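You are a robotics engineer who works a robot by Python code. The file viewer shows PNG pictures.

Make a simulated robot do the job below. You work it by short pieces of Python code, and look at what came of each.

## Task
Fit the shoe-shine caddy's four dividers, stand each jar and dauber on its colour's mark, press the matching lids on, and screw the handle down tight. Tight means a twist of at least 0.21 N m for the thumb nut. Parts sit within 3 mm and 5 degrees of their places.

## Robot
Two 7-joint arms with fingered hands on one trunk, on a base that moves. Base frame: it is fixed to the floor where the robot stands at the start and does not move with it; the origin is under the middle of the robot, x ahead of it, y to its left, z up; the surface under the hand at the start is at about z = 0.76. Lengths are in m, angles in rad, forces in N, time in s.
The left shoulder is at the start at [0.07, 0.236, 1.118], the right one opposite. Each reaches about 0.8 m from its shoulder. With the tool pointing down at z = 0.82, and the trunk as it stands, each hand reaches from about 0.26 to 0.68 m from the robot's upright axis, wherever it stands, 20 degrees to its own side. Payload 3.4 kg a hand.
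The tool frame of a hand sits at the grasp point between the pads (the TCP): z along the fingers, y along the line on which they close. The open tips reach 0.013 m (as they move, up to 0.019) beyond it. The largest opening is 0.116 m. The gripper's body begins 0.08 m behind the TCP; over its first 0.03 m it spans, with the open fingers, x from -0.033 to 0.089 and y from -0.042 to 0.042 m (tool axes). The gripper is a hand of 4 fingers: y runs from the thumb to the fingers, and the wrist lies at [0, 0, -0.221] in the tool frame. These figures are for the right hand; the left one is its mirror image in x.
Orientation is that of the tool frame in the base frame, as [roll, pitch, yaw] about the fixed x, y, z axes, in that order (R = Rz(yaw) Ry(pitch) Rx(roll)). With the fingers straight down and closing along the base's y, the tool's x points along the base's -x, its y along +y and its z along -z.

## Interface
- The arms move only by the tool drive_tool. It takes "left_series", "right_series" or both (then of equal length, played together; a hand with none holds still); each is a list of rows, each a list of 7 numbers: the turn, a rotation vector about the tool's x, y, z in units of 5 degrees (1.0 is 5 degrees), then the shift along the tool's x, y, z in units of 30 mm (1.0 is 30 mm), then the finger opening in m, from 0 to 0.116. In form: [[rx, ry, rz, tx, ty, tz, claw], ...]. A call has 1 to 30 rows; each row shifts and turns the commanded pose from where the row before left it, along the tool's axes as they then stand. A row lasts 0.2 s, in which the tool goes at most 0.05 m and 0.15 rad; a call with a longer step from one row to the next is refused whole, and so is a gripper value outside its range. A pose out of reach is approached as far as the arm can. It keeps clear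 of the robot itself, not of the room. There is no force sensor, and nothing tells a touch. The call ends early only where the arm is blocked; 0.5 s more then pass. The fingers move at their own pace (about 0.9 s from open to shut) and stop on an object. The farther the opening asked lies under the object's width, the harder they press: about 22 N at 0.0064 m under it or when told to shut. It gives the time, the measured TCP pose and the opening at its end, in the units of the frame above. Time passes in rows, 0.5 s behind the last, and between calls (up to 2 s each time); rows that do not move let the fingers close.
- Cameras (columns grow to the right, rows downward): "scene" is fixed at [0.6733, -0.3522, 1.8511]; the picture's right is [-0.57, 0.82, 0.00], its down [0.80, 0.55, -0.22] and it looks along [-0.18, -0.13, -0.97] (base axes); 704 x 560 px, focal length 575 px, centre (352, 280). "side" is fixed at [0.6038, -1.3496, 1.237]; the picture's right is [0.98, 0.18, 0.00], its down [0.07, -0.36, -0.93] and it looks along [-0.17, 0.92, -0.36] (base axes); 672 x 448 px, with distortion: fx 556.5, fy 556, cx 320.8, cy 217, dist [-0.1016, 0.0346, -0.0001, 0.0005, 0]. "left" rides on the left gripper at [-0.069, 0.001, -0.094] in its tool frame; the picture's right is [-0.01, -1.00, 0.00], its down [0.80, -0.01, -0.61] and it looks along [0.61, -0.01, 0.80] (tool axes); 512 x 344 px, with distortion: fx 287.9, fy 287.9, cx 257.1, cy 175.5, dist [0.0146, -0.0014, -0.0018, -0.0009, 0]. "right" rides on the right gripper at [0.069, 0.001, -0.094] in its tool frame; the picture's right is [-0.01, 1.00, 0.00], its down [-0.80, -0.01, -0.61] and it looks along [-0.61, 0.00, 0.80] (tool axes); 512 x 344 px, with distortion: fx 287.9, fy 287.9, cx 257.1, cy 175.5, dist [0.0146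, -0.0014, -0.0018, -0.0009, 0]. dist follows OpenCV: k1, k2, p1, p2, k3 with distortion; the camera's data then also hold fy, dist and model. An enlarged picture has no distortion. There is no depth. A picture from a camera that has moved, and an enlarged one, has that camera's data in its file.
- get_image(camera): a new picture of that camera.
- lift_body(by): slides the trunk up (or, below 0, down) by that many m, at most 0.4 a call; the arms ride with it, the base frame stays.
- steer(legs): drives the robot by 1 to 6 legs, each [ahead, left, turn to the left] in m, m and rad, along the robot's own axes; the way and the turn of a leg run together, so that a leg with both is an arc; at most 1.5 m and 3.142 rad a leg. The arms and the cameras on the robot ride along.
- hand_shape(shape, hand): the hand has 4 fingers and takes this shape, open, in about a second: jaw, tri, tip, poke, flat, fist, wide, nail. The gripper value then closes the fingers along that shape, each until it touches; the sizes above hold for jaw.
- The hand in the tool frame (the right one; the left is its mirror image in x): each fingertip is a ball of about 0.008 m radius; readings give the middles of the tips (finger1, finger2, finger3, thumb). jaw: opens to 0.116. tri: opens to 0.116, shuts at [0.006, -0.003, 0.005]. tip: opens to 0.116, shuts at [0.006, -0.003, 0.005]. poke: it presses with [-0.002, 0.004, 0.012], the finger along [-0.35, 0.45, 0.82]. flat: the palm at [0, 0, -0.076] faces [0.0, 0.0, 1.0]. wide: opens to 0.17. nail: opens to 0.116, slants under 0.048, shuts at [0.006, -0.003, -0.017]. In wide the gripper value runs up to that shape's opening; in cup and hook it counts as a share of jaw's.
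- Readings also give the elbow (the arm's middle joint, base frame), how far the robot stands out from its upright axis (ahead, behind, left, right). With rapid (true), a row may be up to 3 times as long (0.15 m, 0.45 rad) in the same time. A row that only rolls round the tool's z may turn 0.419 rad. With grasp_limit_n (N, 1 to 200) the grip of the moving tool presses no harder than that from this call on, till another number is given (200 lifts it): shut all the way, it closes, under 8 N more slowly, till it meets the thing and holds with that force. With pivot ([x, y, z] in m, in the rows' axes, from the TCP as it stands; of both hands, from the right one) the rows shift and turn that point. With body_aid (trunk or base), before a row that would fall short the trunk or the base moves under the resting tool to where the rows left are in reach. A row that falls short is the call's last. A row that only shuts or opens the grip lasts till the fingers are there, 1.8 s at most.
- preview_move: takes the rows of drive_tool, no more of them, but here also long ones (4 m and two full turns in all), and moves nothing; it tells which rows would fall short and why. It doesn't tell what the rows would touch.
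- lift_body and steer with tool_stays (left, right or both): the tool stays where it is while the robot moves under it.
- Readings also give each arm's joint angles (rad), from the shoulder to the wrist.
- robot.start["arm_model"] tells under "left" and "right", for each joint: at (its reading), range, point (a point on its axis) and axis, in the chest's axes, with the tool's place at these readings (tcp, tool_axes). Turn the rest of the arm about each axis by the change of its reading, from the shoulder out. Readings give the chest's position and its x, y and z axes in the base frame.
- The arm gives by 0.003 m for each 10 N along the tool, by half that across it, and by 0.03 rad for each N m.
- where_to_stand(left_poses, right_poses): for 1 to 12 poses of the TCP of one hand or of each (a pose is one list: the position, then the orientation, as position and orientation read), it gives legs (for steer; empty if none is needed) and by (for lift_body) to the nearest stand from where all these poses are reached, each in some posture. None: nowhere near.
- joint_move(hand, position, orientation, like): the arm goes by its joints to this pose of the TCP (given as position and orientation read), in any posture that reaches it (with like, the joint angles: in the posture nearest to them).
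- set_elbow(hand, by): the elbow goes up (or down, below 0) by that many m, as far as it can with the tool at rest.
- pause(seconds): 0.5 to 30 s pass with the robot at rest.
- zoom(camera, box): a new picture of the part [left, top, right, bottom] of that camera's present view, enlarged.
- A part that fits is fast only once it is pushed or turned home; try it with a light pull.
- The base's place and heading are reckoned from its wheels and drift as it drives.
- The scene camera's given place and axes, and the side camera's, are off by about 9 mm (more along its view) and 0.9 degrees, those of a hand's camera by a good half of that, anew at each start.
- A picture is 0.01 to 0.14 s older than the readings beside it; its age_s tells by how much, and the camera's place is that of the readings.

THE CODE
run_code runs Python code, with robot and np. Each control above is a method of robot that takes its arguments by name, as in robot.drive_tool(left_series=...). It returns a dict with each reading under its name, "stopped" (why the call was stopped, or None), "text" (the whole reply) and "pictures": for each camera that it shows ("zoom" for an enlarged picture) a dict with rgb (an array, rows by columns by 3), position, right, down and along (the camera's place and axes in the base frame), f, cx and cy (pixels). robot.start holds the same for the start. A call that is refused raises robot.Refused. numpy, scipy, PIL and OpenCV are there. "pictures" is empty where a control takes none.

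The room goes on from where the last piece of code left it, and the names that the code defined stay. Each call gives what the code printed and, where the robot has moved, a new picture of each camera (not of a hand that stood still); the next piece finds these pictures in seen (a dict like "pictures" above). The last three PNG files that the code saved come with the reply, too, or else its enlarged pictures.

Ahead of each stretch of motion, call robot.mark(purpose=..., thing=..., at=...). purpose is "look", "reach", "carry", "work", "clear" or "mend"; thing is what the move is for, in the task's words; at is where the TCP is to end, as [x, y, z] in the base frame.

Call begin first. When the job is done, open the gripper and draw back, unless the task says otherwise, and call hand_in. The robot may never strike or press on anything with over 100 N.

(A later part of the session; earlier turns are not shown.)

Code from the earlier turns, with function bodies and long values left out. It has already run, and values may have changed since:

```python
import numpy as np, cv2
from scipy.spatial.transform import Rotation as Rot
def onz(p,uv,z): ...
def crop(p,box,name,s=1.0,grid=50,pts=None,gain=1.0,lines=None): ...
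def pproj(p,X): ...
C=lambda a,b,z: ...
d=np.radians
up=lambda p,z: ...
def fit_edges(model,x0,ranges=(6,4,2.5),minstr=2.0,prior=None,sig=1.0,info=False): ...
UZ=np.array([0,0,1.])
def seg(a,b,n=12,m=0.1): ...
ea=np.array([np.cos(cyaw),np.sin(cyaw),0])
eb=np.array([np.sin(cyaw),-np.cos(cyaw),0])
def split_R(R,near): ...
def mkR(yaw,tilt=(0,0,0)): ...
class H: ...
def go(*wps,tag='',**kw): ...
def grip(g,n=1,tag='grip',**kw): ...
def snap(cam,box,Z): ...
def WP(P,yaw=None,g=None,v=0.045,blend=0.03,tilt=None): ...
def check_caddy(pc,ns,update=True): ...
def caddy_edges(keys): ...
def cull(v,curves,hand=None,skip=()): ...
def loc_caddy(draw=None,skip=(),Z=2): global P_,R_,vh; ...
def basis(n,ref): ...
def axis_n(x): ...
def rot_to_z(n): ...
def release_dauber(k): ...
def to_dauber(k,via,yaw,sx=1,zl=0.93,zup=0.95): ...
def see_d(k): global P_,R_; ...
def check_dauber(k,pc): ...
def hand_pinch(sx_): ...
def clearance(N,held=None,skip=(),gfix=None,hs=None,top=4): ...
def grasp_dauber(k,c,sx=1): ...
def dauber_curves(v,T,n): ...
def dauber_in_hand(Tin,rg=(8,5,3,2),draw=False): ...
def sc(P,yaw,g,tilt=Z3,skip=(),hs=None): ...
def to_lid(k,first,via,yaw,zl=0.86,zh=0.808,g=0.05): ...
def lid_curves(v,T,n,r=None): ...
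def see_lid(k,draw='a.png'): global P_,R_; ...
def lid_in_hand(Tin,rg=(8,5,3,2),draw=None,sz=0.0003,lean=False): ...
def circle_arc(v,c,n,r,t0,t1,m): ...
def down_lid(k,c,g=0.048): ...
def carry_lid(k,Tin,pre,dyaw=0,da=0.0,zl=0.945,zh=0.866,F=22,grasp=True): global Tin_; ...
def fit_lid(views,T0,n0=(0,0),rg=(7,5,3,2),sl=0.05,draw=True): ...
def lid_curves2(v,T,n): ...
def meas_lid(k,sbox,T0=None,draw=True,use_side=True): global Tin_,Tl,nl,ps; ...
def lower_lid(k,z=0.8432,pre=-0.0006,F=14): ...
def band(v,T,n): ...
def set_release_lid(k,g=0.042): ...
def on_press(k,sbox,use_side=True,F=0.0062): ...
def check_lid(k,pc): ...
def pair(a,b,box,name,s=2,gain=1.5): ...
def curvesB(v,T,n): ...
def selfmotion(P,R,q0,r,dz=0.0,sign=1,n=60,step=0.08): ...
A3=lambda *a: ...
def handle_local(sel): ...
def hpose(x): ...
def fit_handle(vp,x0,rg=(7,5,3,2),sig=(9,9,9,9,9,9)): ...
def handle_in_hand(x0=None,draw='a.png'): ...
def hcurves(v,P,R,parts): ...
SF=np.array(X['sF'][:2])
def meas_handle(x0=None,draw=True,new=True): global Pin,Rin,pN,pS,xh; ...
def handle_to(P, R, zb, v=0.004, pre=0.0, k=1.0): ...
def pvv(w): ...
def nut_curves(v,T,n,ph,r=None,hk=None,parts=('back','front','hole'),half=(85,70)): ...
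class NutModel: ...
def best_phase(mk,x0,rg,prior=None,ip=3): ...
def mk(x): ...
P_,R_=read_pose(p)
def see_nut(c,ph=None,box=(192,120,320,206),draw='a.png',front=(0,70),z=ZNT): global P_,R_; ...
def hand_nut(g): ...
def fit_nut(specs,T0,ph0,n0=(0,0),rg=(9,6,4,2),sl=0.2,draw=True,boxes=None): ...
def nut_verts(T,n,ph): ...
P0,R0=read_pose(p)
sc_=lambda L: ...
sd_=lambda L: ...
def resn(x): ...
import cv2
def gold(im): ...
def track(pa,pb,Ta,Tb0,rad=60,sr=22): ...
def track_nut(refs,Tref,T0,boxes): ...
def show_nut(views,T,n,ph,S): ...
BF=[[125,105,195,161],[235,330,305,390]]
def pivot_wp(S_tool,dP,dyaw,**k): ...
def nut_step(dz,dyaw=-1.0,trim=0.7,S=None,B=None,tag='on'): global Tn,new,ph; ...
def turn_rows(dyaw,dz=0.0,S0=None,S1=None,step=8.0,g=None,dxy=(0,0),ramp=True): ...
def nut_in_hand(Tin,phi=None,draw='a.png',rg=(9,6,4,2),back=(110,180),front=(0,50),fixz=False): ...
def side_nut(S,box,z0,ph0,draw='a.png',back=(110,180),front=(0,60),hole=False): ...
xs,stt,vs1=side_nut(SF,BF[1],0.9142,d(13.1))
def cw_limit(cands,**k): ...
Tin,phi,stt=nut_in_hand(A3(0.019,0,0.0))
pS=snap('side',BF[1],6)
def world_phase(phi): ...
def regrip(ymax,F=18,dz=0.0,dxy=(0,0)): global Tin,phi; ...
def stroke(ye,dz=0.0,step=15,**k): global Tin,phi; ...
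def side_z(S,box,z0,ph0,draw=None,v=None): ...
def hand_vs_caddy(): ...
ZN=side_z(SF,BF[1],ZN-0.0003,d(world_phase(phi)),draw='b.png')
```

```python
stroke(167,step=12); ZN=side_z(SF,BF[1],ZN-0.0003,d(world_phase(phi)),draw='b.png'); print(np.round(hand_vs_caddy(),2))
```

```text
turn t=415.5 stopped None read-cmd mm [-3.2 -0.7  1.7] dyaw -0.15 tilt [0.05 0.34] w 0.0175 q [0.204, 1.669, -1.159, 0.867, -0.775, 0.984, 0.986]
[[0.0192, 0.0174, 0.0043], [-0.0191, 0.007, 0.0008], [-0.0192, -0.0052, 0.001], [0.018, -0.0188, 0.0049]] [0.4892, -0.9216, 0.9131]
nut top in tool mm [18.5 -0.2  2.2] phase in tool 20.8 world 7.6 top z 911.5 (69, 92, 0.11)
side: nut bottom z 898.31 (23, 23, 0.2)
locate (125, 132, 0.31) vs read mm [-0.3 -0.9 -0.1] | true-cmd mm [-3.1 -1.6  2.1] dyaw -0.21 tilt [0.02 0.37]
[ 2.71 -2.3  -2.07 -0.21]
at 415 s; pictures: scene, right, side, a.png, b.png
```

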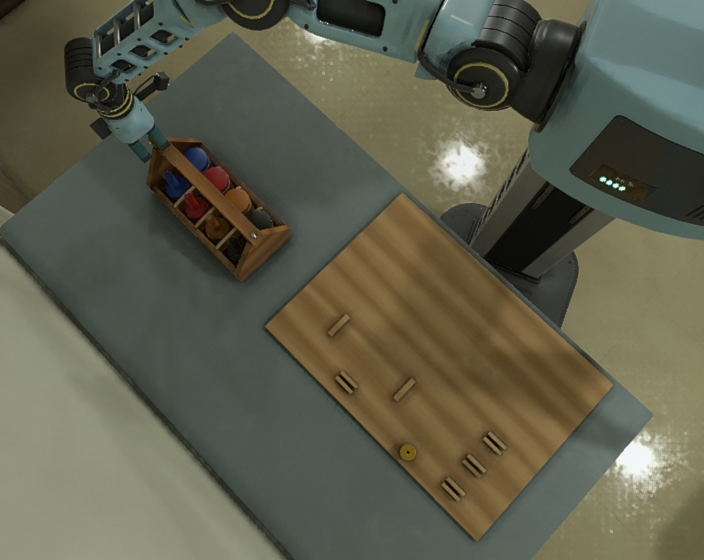

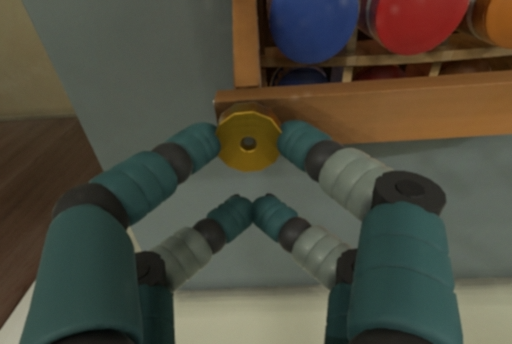

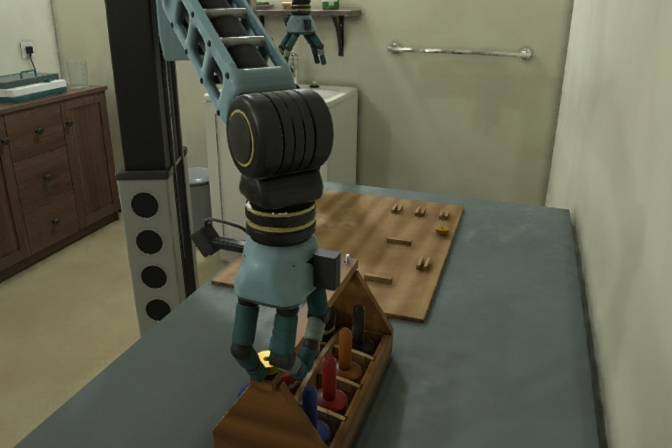

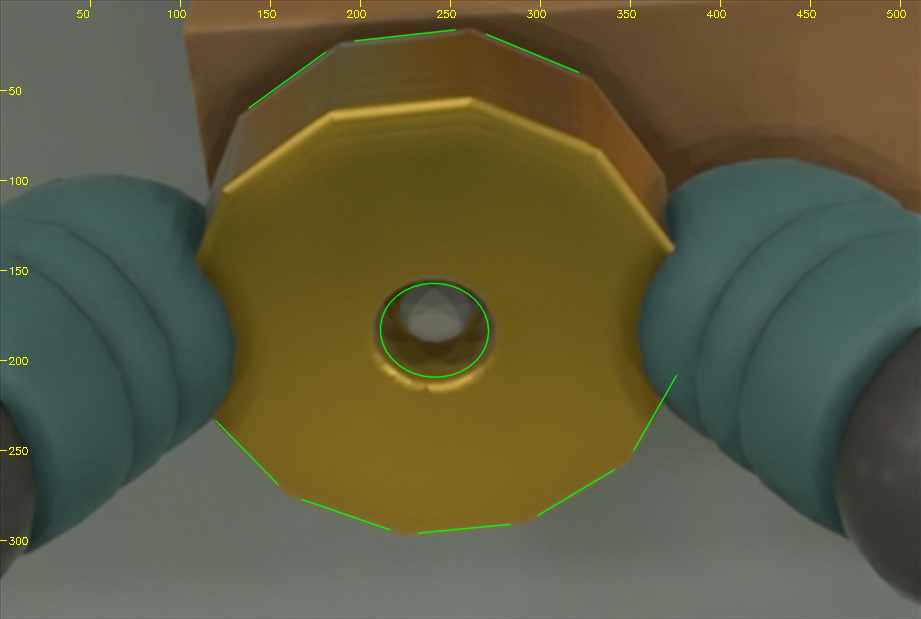

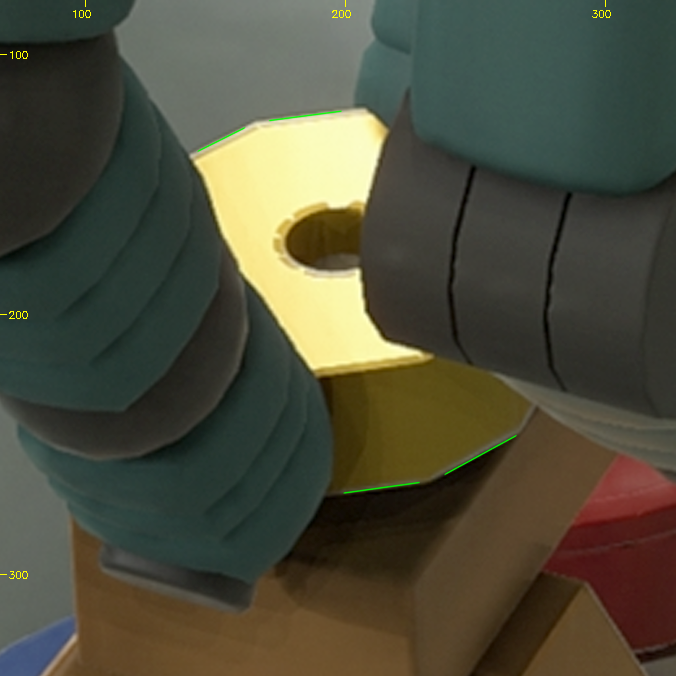

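```python
p0=np.degrees(phi)%30
stroke(H.yaw-45,step=8); print('lag',round((np.degrees(phi)-p0)%30,1)); ZN=side_z(SF,BF[1],ZN-0.0001,d(world_phase(phi)),draw='b.png'); print(np.round(hand_vs_caddy(),2))
```

```text
turn t=417.3 stopped None read-cmd mm [-2.4  0.5  1.4] dyaw 0.21 tilt [-0.1   0.38] w 0.018 q [0.155, 1.646, -1.134, 0.796, -0.731, 1.004, 1.705]
[[0.0192, 0.0174, 0.0043], [-0.0191, 0.007, 0.0008], [-0.0192, -0.0052, 0.001], [0.018, -0.0188, 0.0049]] [0.4815, -0.9322, 0.9128]
nut top in tool mm [18.3 -0.3  2.2] phase in tool 21.5 world 23.7 top z 911.0 (75, 92, 0.18)
lag 0.7
side: nut bottom z 898.19 (35, 35, 0.16)
locate (86, 86, 0.22) vs read mm [-0.5  1.   3.4] | true-cmd mm [-3.8  0.8  5.1] dyaw 0.21 tilt [-0.12  0.47]
[ 2.73 -2.85 -5.08  0.21]
at 417 s; pictures: scene, right, side, a.png, b.png
```

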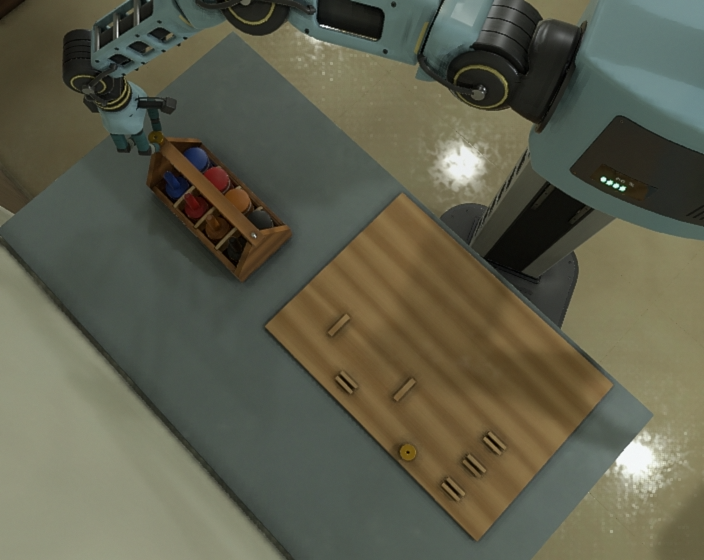

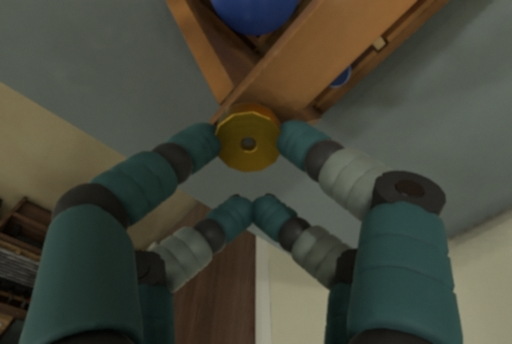

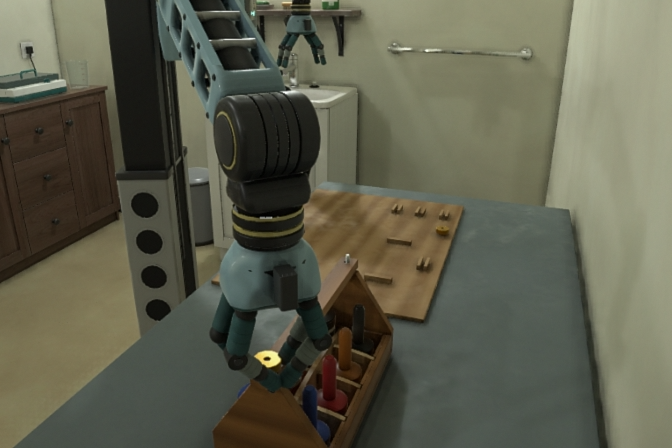

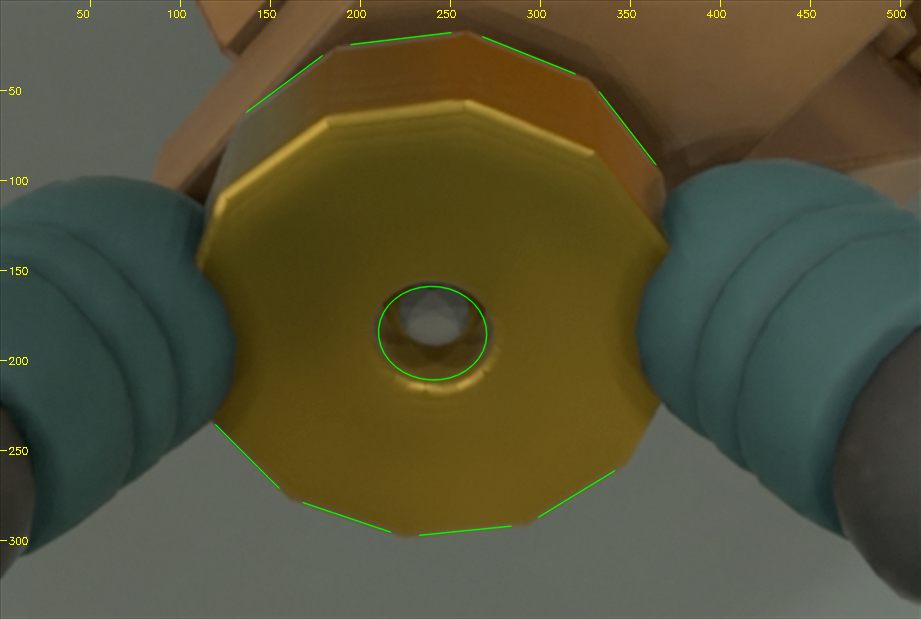

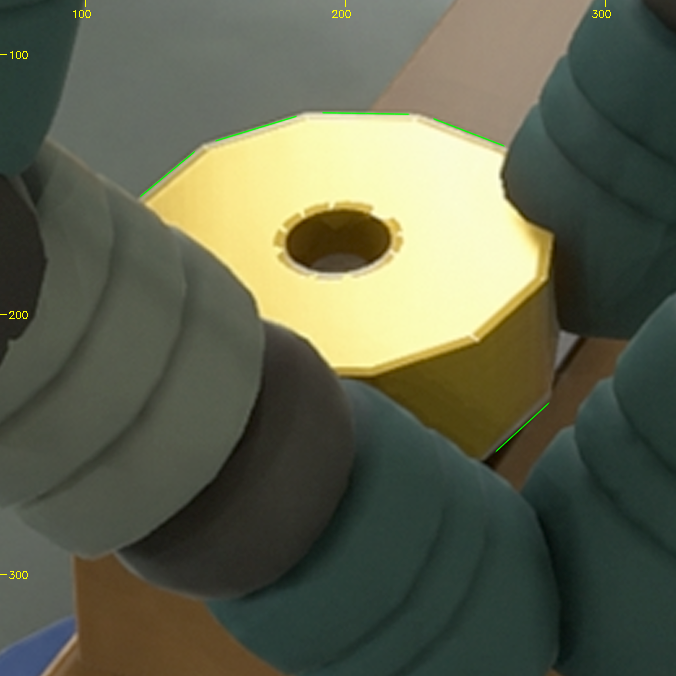

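```python
p0=np.degrees(phi)%30
stroke(H.yaw-45,step=8,dz=-0.0006); print('lag',round((np.degrees(phi)-p0)%30,1)); ZN=side_z(SF,BF[1],ZN-0.0001,d(world_phase(phi)),draw='b.png'); print(np.round(hand_vs_caddy(),2))
```

```text
turn t=419.2 stopped None read-cmd mm [-1.4  1.   1.5] dyaw 0.06 tilt [-0.21  0.38] w 0.018 q [0.08, 1.686, -1.164, 0.84, -0.614, 0.956, 2.443]
[[0.0192, 0.0174, 0.0043], [-0.0191, 0.007, 0.0008], [-0.0192, -0.0052, 0.001], [0.018, -0.0188, 0.0049]] [0.4682, -0.9341, 0.9123]
nut top in tool mm [17.8 -0.2  1.8] phase in tool 22.1 world 9.1 top z 910.5 (74, 92, 0.16)
lag 0.6
side: nut bottom z 898.07 (11, 11, 0.03)
locate (52, 58, 0.34) vs read mm [-0.8 -0.9  0.8] | true-cmd mm [-2.3 -0.1  2.4] dyaw 0.05 tilt [-0.22  0.41]
[-0.66 -2.25 -2.38  0.05]
at 419 s; pictures: scene, right, side, a.png, b.png
```

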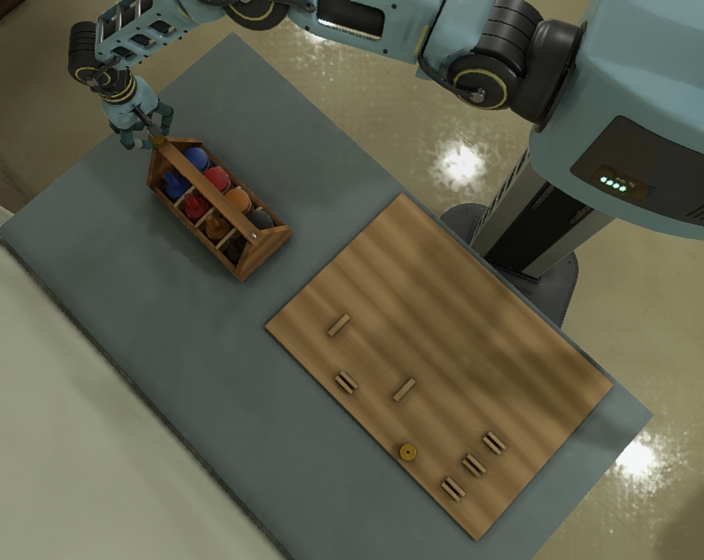

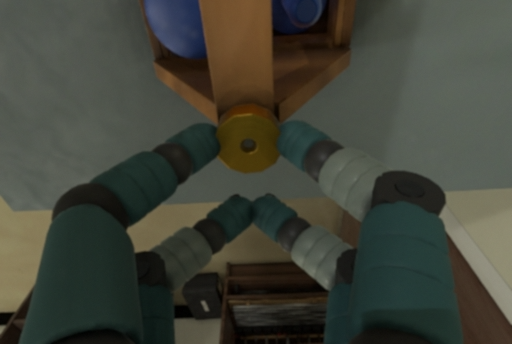

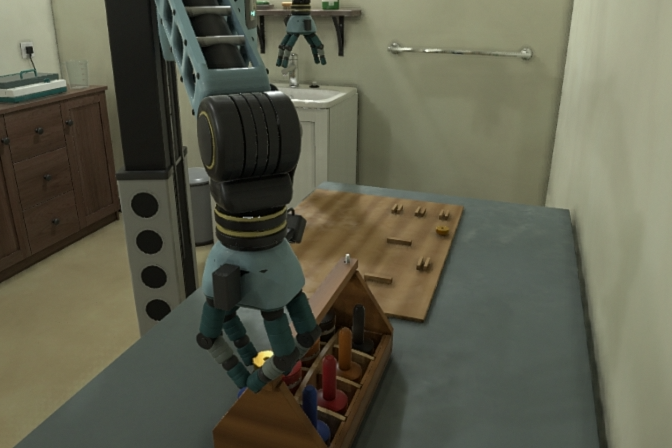

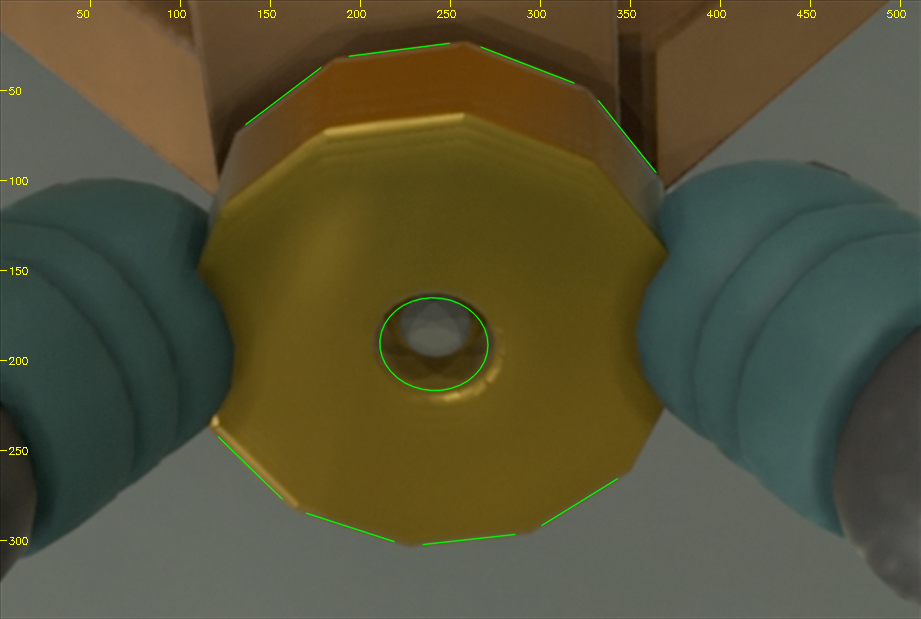

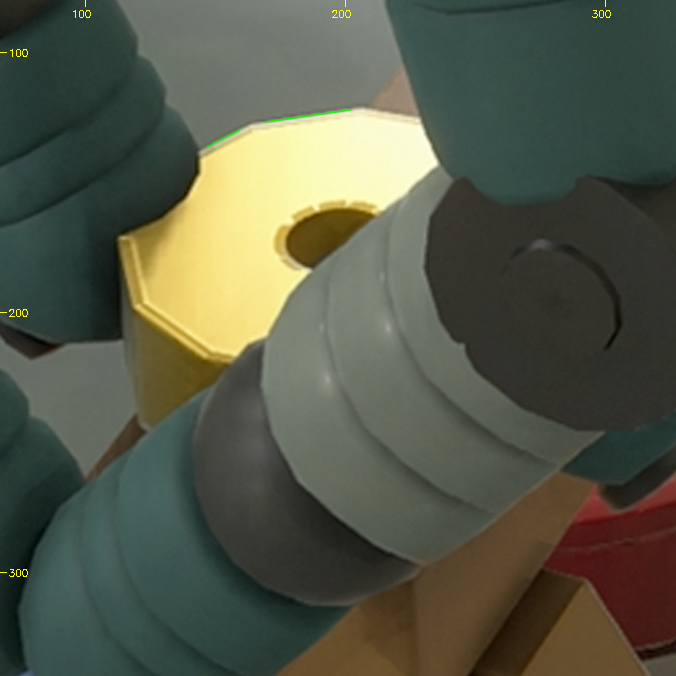

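```python
p0=np.degrees(phi)%30
stroke(51,step=8); lag=(np.degrees(phi)-p0+3)%30-3; print('lag',round(lag,1)); ZN=side_z(SF,BF[1],ZN-0.0001,d(world_phase(phi)))
assert lag<4
regrip(391,F=25,dz=-0.0004); H.g=0.015; p0=np.degrees(phi)%30
stroke(H.yaw-45,step=8); print('lag',round((np.degrees(phi)-p0+3)%30-3,1)); ZN=side_z(SF,BF[1],ZN-0.0001,d(world_phase(phi)),draw='b.png'); print(np.round(hand_vs_caddy(),2))
```

```text
turn t=420.6 stopped None read-cmd mm [-1.4  0.2  1.1] dyaw -0.12 tilt [-0.29  0.28] w 0.0174 q [0.03, 1.73, -1.187, 0.908, -0.534, 0.908, 2.875]
[[0.0194, 0.0195, 0.005], [-0.0191, 0.007, 0.0008], [-0.0192, -0.0052, 0.001], [0.018, -0.0188, 0.0049]] [0.4605, -0.9312, 0.9119]
nut top in tool mm [18.   0.4  2. ] phase in tool 21.7 world 12.6 top z 910.9 (74, 92, 0.18)
lag -0.4
side: nut bottom z 897.88 (23, 23, 0.18)
open t=422.0 stopped None read-cmd mm [-0.9  0.4  0.6] dyaw -0.12 tilt [-0.25  0.32] w 0.0367 q [0.03, 1.73, -1.187, 0.908, -0.536, 0.908, 2.876]
wind back t=426.4 stopped None read-cmd mm [-1.3  0.6  0.7] dyaw 0.18 tilt [-0.13 -0.2 ] w 0.0371 q [0.586, 1.756, -1.583, 0.983, -0.747, 0.922, -2.911]
nut top in tool mm [17.2  0.6  0.8] phase in tool 14.4 world 12.2 top z 911.7 (74, 92, 0.28)
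pinch t=427.8 stopped None read-cmd mm [-0.9  1.1  0.7] dyaw 0.07 tilt [-0.18 -0.22] w 0.0214 q [0.585, 1.758, -1.583, 0.983, -0.747, 0.922, -2.908]
turn t=429.8 stopped None read-cmd mm [ 0.2 -0.   1.9] dyaw -0.08 tilt [-0.29  0.33] w 0.0177 q [0.548, 1.803, -1.548, 1.093, -0.785, 0.88, -2.058]
[[0.019, 0.0198, 0.0046], [-0.0191, 0.0066, 0.0007], [-0.0181, -0.006, 0.0009], [0.0184, -0.0162, 0.0037]] [0.4559, -0.911, 0.9123]
nut top in tool mm [15.8  1.3  1.4] phase in tool 16.2 world 28.8 top z 911.7 (81, 92, 0.11)
lag 1.8
side: nut bottom z 898.05 (24, 25, 0.93)
locate (149, 173, 0.49) vs read mm [-1.3  0.3  0.5] | true-cmd mm [-0.8 -0.4  3.2] dyaw -0.05 tilt [-0.33  0.3 ]
[-0.63  0.69 -3.19 -0.05]
at 430 s; pictures: scene, right, side, a.png, b.png
```

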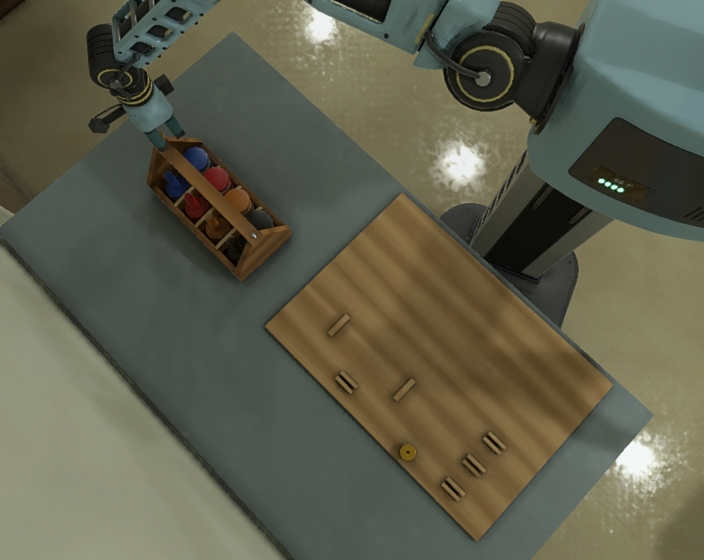

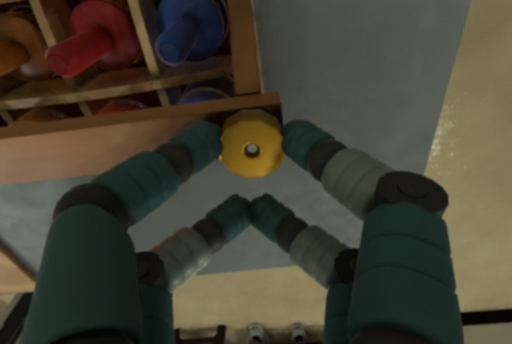

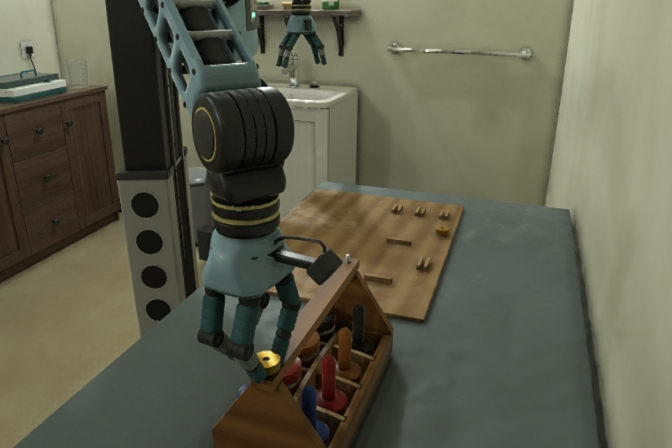

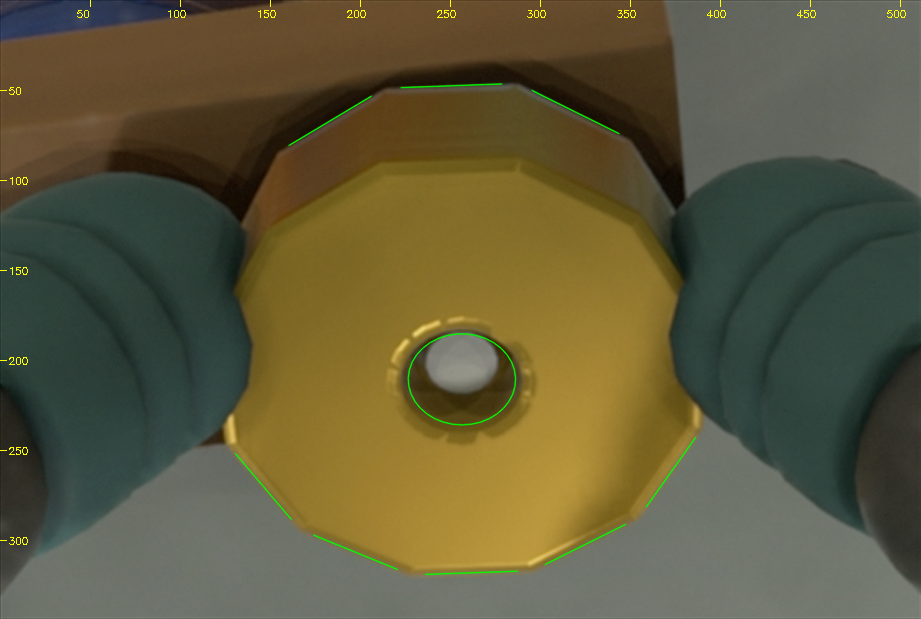

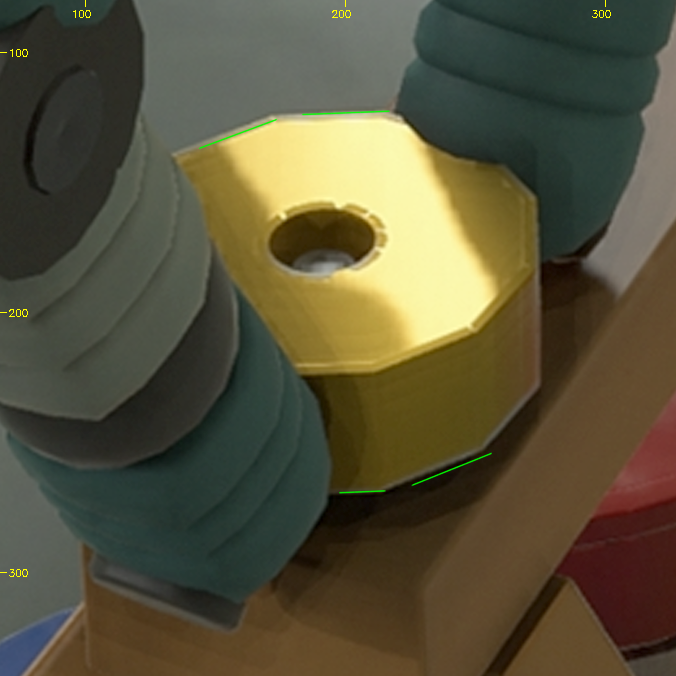

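```python
pc=snap('scene',[140,125,300,285],6)
try: check_caddy(pc,False)
except Exception as e: print(e)
Ls=check_lid('R',pc)+check_lid('O',pc)+check_lid('K',pc)+check_dauber('K',pc)+check_dauber('R',pc)
```

```text
'bool' object is not iterable
lid R off mark mm [-1.5 -1.4] (76, 110, 0.35)
lid O off mark mm [-1.4 -0.3] (73, 110, 0.25)
lid K off mark mm [0.  0.1] (62, 110, 0.39)
dauber K off mark mm [-1.  -1.3] (112, 132, 0.64)
dauber R off mark mm [-2.  -0.4] (125, 132, 0.34)
at 430 s; pictures: 1722_zoom.png, 1723_zoom.png, 1724_zoom.png
```

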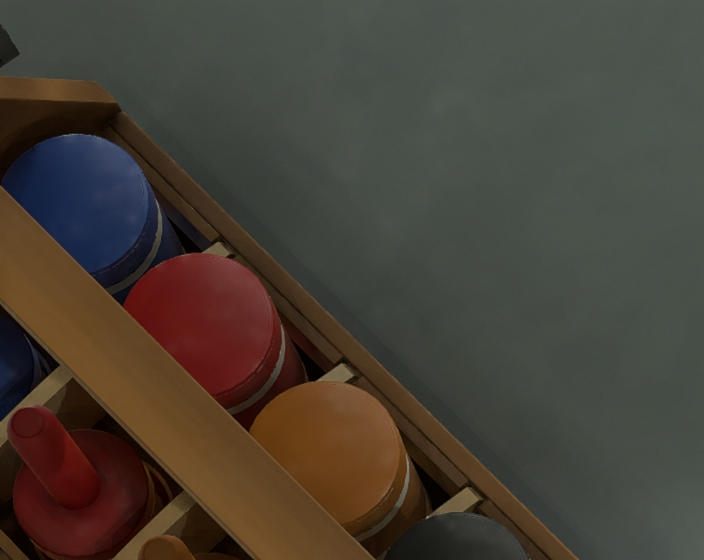

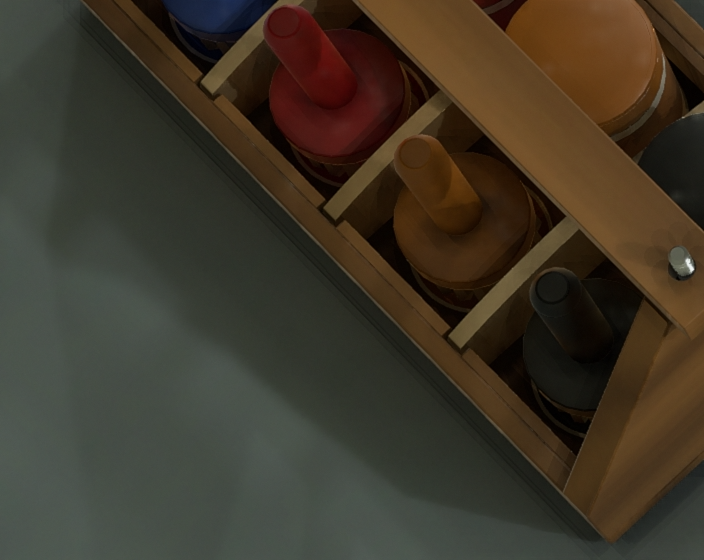

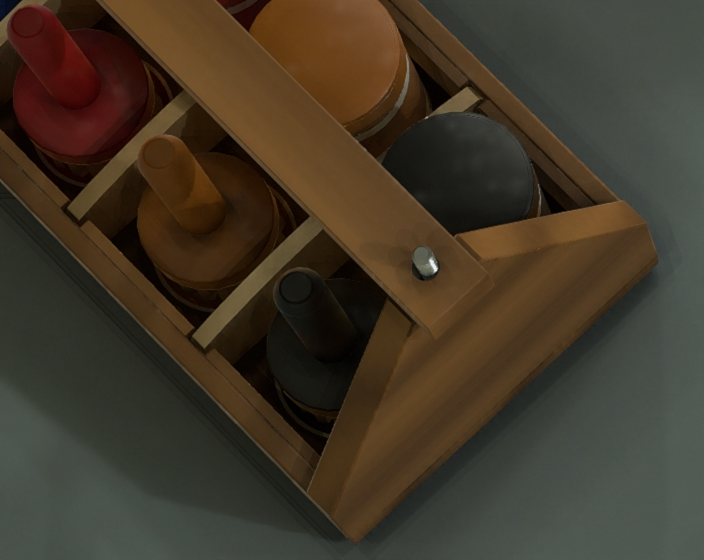

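```python
def caddy_now(draw=None):
    """caddy pose from its near gable and wall edges in the scene picture"""
    pc=snap('scene',[190,195,307,288],6); cur=[c_ for c_ in CE0 if True]
    def mdl(x):
        Rr=Rot.from_euler('z',x[2]).as_matrix(); return [(pc,(c_-PIV)@Rr.T+PIV+np.r_[x[:2],0]) for c_ in cur]
    x,stt=fit_edges(mdl,CX[0],(12,8,4,2)); CX[0]=x
    print('caddy: far stud moved mm',np.round(x[:2]*1000,1),'turned %.2f deg'%np.degrees(x[2]),stt)
    if draw: crop(pc,[0,0,pc['rgb'].shape[1],pc['rgb'].shape[0]],draw,s=1.2,gain=1.4,lines=[pproj(pc,q) for _,q in mdl(x)])
    return x
PIV=up(SF,0); CX=[np.zeros(3)]
pc=snap('scene',[190,195,307,288],6)
CE0=cull(pc,caddy_edges(lambda k:k[0] in('out','gin','gout'))+[seg(C(0.1325,-0.066,0.7605),C(0.1325,0.066,0.7605),40,0),seg(C(0.1325,0.016,0.882),C(0.1325,0.066,0.808),30,0),seg(C(0.1215,-0.016,0.882),C(0.1215,-0.066,0.808),30,0)],None,())
CE0=[c_ for c_ in CE0 if (lambda u:(u>3).all() and (u[:,0]<pc['rgb'].shape[1]-3).all() and (u[:,1]<pc['rgb'].shape[0]-3).all())(pproj(pc,c_))]
x=caddy_now('c.png')
grip(0.034,tag='open'); R0=mkR(H.yaw,H.tilt); go(WP(H.P+R0@A3(-0.0031,0.001,0.0003),v=0.004),tag='centre'); SI=A3(0.0198,0,0)
Tin,phi,stt=nut_in_hand(A3(0.019,0,0.001),draw=None); assert abs(Tin[0]-0.019)<0.002
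grip(0.015,tag='pinch',grasp_limit_n=25)
def step_turn(a=20,dz=0.0):
    global ZN
    p0=np.degrees(phi)%30; stroke(H.yaw-a,step=7,dz=dz); lag=(np.degrees(phi)-p0+4)%30-4; x=caddy_now()
    print('>>> yaw %.0f lag %.1f'%(H.yaw,lag)); return lag,x
Tin,phi,stt=nut_in_hand(Tin,draw=None)
for i in range(6):
    lag,x=step_turn(20)
    if lag>3 or abs(np.degrees(x[2]))>1.0 or abs(Tin[0]-0.019)>0.003: break
```

```text
Traceback (most recent call last):
  File "code171", line 13, in <module>
    CE0=[c_ for c_ in CE0 if (lambda u:(u>3).all() and (u[:,0]<pc['rgb'].shape[1]-3).all() and (u[:,1]<pc['rgb'].shape[0]-3).all())(pproj(pc,c_))]
                                                                                                                                    ~~~~~^^^^^^^
  File "code7", line 9, in pproj
    X=np.array(X,float).reshape(-1,3); R=np.array([p['right'],p['down'],p['along']]).T
      ~~~~~~~~^^^^^^^^^
ValueError: setting an array element with a sequence. The requested array has an inhomogeneous shape after 1 dimensions. The detected shape was (2,) + inhomogeneous part.
at 430 s; pictures: 1725_zoom.png
```

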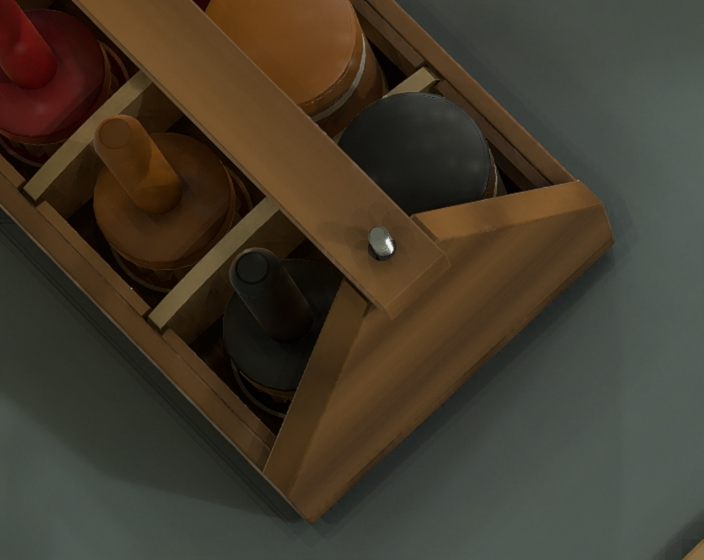

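```python
CB=[190,195,307,288]; CREF=snap('scene',CB,6); CPT=C(0.127,0,0.82)
def caddy_now(ref=None,box=None,pt=None):
    ref=ref or CREF; pt=CPT if pt is None else pt; pc=snap('scene',box or CB,6); u=np.round(pproj(ref,pt[None])[0]).astype(int)
    f=lambda im:(lambda g:g-cv2.GaussianBlur(g,(0,0),8))(cv2.GaussianBlur((im[...,0].astype(np.float32)-im[...,2]),(0,0),1.2))
    A_,B_=f(ref['rgb']),f(pc['rgb']); h,w=A_.shape; x0,x1,y0,y1=max(u[0]-210,45),min(u[0]+190,w-45),max(u[1]-170,45),min(u[1]+200,h-42)
    S=cv2.matchTemplate(B_[y0-40:y1+40,x0-40:x1+40],A_[y0:y1,x0:x1],cv2.TM_CCORR_NORMED); j,i=np.unravel_index(S.argmax(),S.shape)
    sub=lambda a,b,c:0.5*(a-c)/(a-2*b+c); sh=np.array([i-40+(sub(*S[j,i-1:i+2]) if 0<i<80 else 0),j-40+(sub(*S[j-1:j+2,i]) if 0<j<80 else 0)])
    D=onz(ref,u+sh,pt[2])-onz(ref,u*1.0,pt[2]); x=np.array([D@ea,D@eb])*1000; print('caddy end moved (a,b) mm',np.round(x,1),'match %.2f'%S.max()); return x
caddy_now()
grip(0.034,tag='open'); R0=mkR(H.yaw,H.tilt); go(WP(H.P+R0@A3(-0.0031,0.001,0.0003),v=0.004),tag='centre'); SI=A3(0.0198,0,0)
Tin,phi,stt=nut_in_hand(A3(0.019,0,0.001),draw=None); assert abs(Tin[0]-0.019)<0.002
grip(0.015,tag='pinch',grasp_limit_n=25)
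def step_turn(a=20,dz=0.0):
    p0=np.degrees(phi)%30; stroke(H.yaw-a,step=7,dz=dz); lag=(np.degrees(phi)-p0+4)%30-4; x=caddy_now()
    print('>>> yaw %.0f lag %.1f'%(H.yaw,lag)); return lag,x
Tin,phi,stt=nut_in_hand(Tin,draw=None)
for i in range(5):
    lag,x=step_turn(24)
    if lag>3 or np.abs(x).max()>3 or abs(Tin[0]-0.019)>0.003: break
```

```text
caddy end moved (a,b) mm [ 0. -0.] match 1.00
open t=430.9 stopped None read-cmd mm [-2.4 -0.3  1.8] dyaw 0.15 tilt [-0.2   0.06] w 0.0338 q [0.55, 1.806, -1.548, 1.096, -0.784, 0.88, -2.061]
centre t=431.7 stopped None read-cmd mm [-1.8  1.   1.5] dyaw 0.15 tilt [-0.2   0.06] w 0.0341 q [0.55, 1.815, -1.56, 1.108, -0.773, 0.867, -2.066]
nut top in tool mm [20.7  1.3  2.2] phase in tool 16.3 world 29.0 top z 909.8 (73, 92, 0.21)
pinch t=432.9 stopped None read-cmd mm [-3.1  1.2  2.5] dyaw 0.15 tilt [-0.16  0.17] w 0.0202 q [0.548, 1.813, -1.564, 1.11, -0.773, 0.867, -2.068]
nut top in tool mm [22.   1.   1.3] phase in tool 16.2 world 28.9 top z 911.4 (58, 92, 0.12)
turn t=434.5 stopped None read-cmd mm [-1.5  1.8  2.2] dyaw -0.14 tilt [0.14 0.56] w 0.0188 q [0.48, 1.82, -1.501, 1.136, -0.77, 0.862, -1.623]
[[0.0188, 0.0192, 0.0031], [-0.0188, 0.0057, -0.0002], [-0.019, -0.0059, -0.0005], [0.0187, -0.0165, 0.0047]] [0.455, -0.902, 0.9123]
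nut top in tool mm [23.1  0.8  0.5] phase in tool 16.4 world 4.9 top z 911.9 (60, 92, 0.34)
caddy end moved (a,b) mm [-0.1 -0. ] match 0.99
>>> yaw 319 lag 0.2
at 434 s; pictures: scene, right, side, a.png
```

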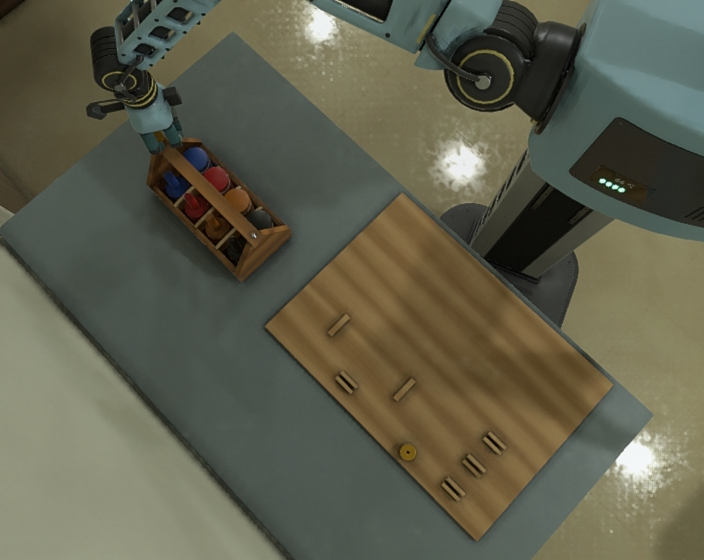

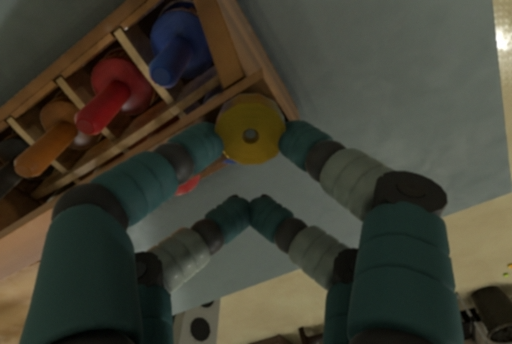

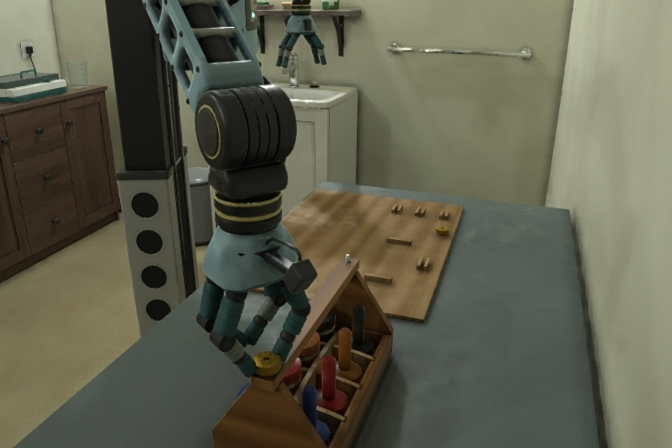

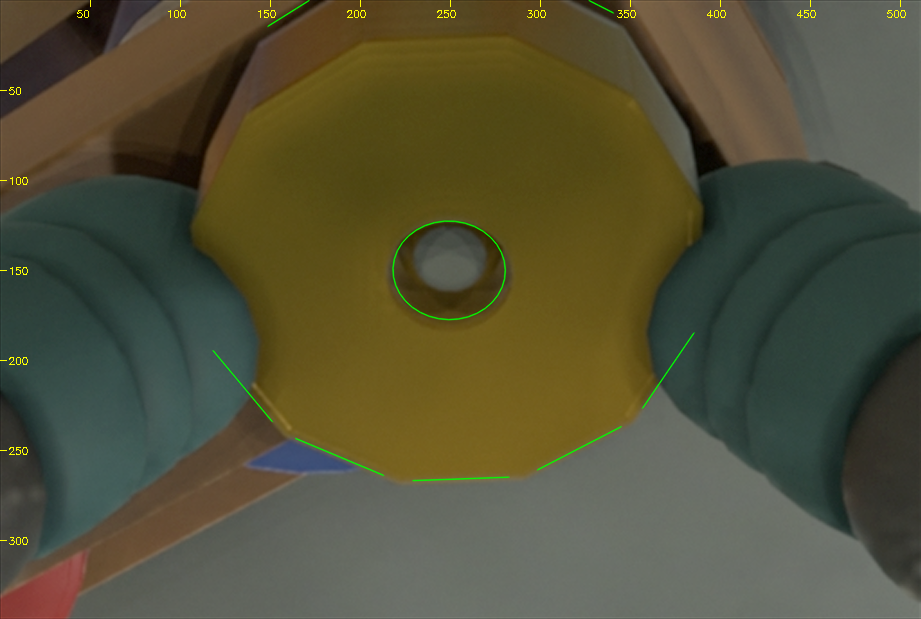

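```python
BXN=(188,94,316,180)
def recentre(F=25,g=0.015,opened=False,zt=0.0012,tol=0.0007):
    global Tin,phi,SI
    if not opened: grip(0.034,tag='open')
    Tin,phi,stt=nut_in_hand(A3(Tin[0],Tin[1],0.0012),draw=None)
    e=A3(Tin[0]-0.0188,Tin[1]-0.0004,0)
    if np.linalg.norm(e)>tol:
        go(WP(H.P+mkR(H.yaw,H.tilt)@(e*0.8),v=0.004),tag='centre'); Tin,phi,stt=nut_in_hand(A3(0.019,0,0.0012),draw=None)
    grip(g,tag='pinch',grasp_limit_n=F); Tin,phi,stt=nut_in_hand(A3(0.019,0,0.0012),draw=None)
recentre(F=20); SI=A3(0.0192,0,0)
for i in range(5):
    lag,x=step_turn(24)
    if lag>3 or np.abs(x).max()>3 or abs(Tin[0]-0.019)>0.003: break
```

```text
open t=435.6 stopped None read-cmd mm [-3.   0.1  3.5] dyaw -0.09 tilt [0.03 0.43] w 0.0335 q [0.48, 1.824, -1.501, 1.138, -0.77, 0.86, -1.623]
nut top in tool mm [21.6  0.   2.7] phase in tool 16.8 world 5.3 top z 911.3 (71, 92, 0.28)
centre t=436.3 stopped None read-cmd mm [-2.2  0.7  2.9] dyaw -0.09 tilt [0.03 0.43] w 0.0345 q [0.48, 1.815, -1.497, 1.126, -0.771, 0.866, -1.625]
nut top in tool mm [20.   0.7  1.9] phase in tool 16.4 world 5.0 top z 911.2 (80, 92, 0.36)
pinch t=437.5 stopped None read-cmd mm [-4.2  1.9  1.8] dyaw -0.03 tilt [-0.01  0.47] w 0.0206 q [0.48, 1.813, -1.497, 1.124, -0.771, 0.867, -1.625]
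nut top in tool mm [20.5  0.9  2.1] phase in tool 16.4 world 5.0 top z 910.8 (79, 92, 0.35)
turn t=439.1 stopped None read-cmd mm [-1.7  2.7  2.7] dyaw 0.02 tilt [-0.05  0.52] w 0.0192 q [0.412, 1.815, -1.433, 1.143, -0.771, 0.855, -1.183]
[[0.0187, 0.0188, 0.0048], [-0.0194, 0.006, 0.0006], [-0.019, -0.0051, 0.0001], [0.0176, -0.0178, 0.0039]] [0.4631, -0.8976, 0.9128]
nut top in tool mm [21.3  1.   1.5] phase in tool 16.8 world 11.5 top z 911.3 (68, 92, 0.24)
caddy end moved (a,b) mm [-0.1 -0. ] match 0.99
>>> yaw 295 lag 0.5
turn t=440.6 stopped None read-cmd mm [-1.5  1.6  2.2] dyaw 0.30 tilt [0.05 0.21] w 0.0191 q [0.354, 1.803, -1.372, 1.124, -0.759, 0.864, -0.77]
[[0.0187, 0.0188, 0.0048], [-0.0194, 0.006, 0.0006], [-0.019, -0.0051, 0.0001], [0.0176, -0.0178, 0.0039]] [0.4711, -0.897, 0.9123]
nut top in tool mm [21.   1.   1.7] phase in tool 19.3 world 20.2 top z 911.3 (68, 92, 0.19)
caddy end moved (a,b) mm [-0.1 -0. ] match 0.99
>>> yaw 271 lag 2.4
turn t=442.0 stopped None read-cmd mm [-2.3  0.7  2. ] dyaw 0.06 tilt [-0.08  0.26] w 0.0189 q [0.297, 1.777, -1.306, 1.082, -0.757, 0.881, -0.347]
[[0.0187, 0.0188, 0.0048], [-0.0194, 0.006, 0.0006], [-0.019, -0.0051, 0.0001], [0.0176, -0.0178, 0.0039]] [0.4781, -0.8995, 0.9121]
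nut top in tool mm [20.1  0.7  1.3] phase in tool 27.7 world 4.5 top z 911.2 (71, 92, 0.22)
caddy end moved (a,b) mm [-0.1  0.1] match 0.99
>>> yaw 247 lag 8.4
at 442 s; pictures: scene, right, side, a.png
```

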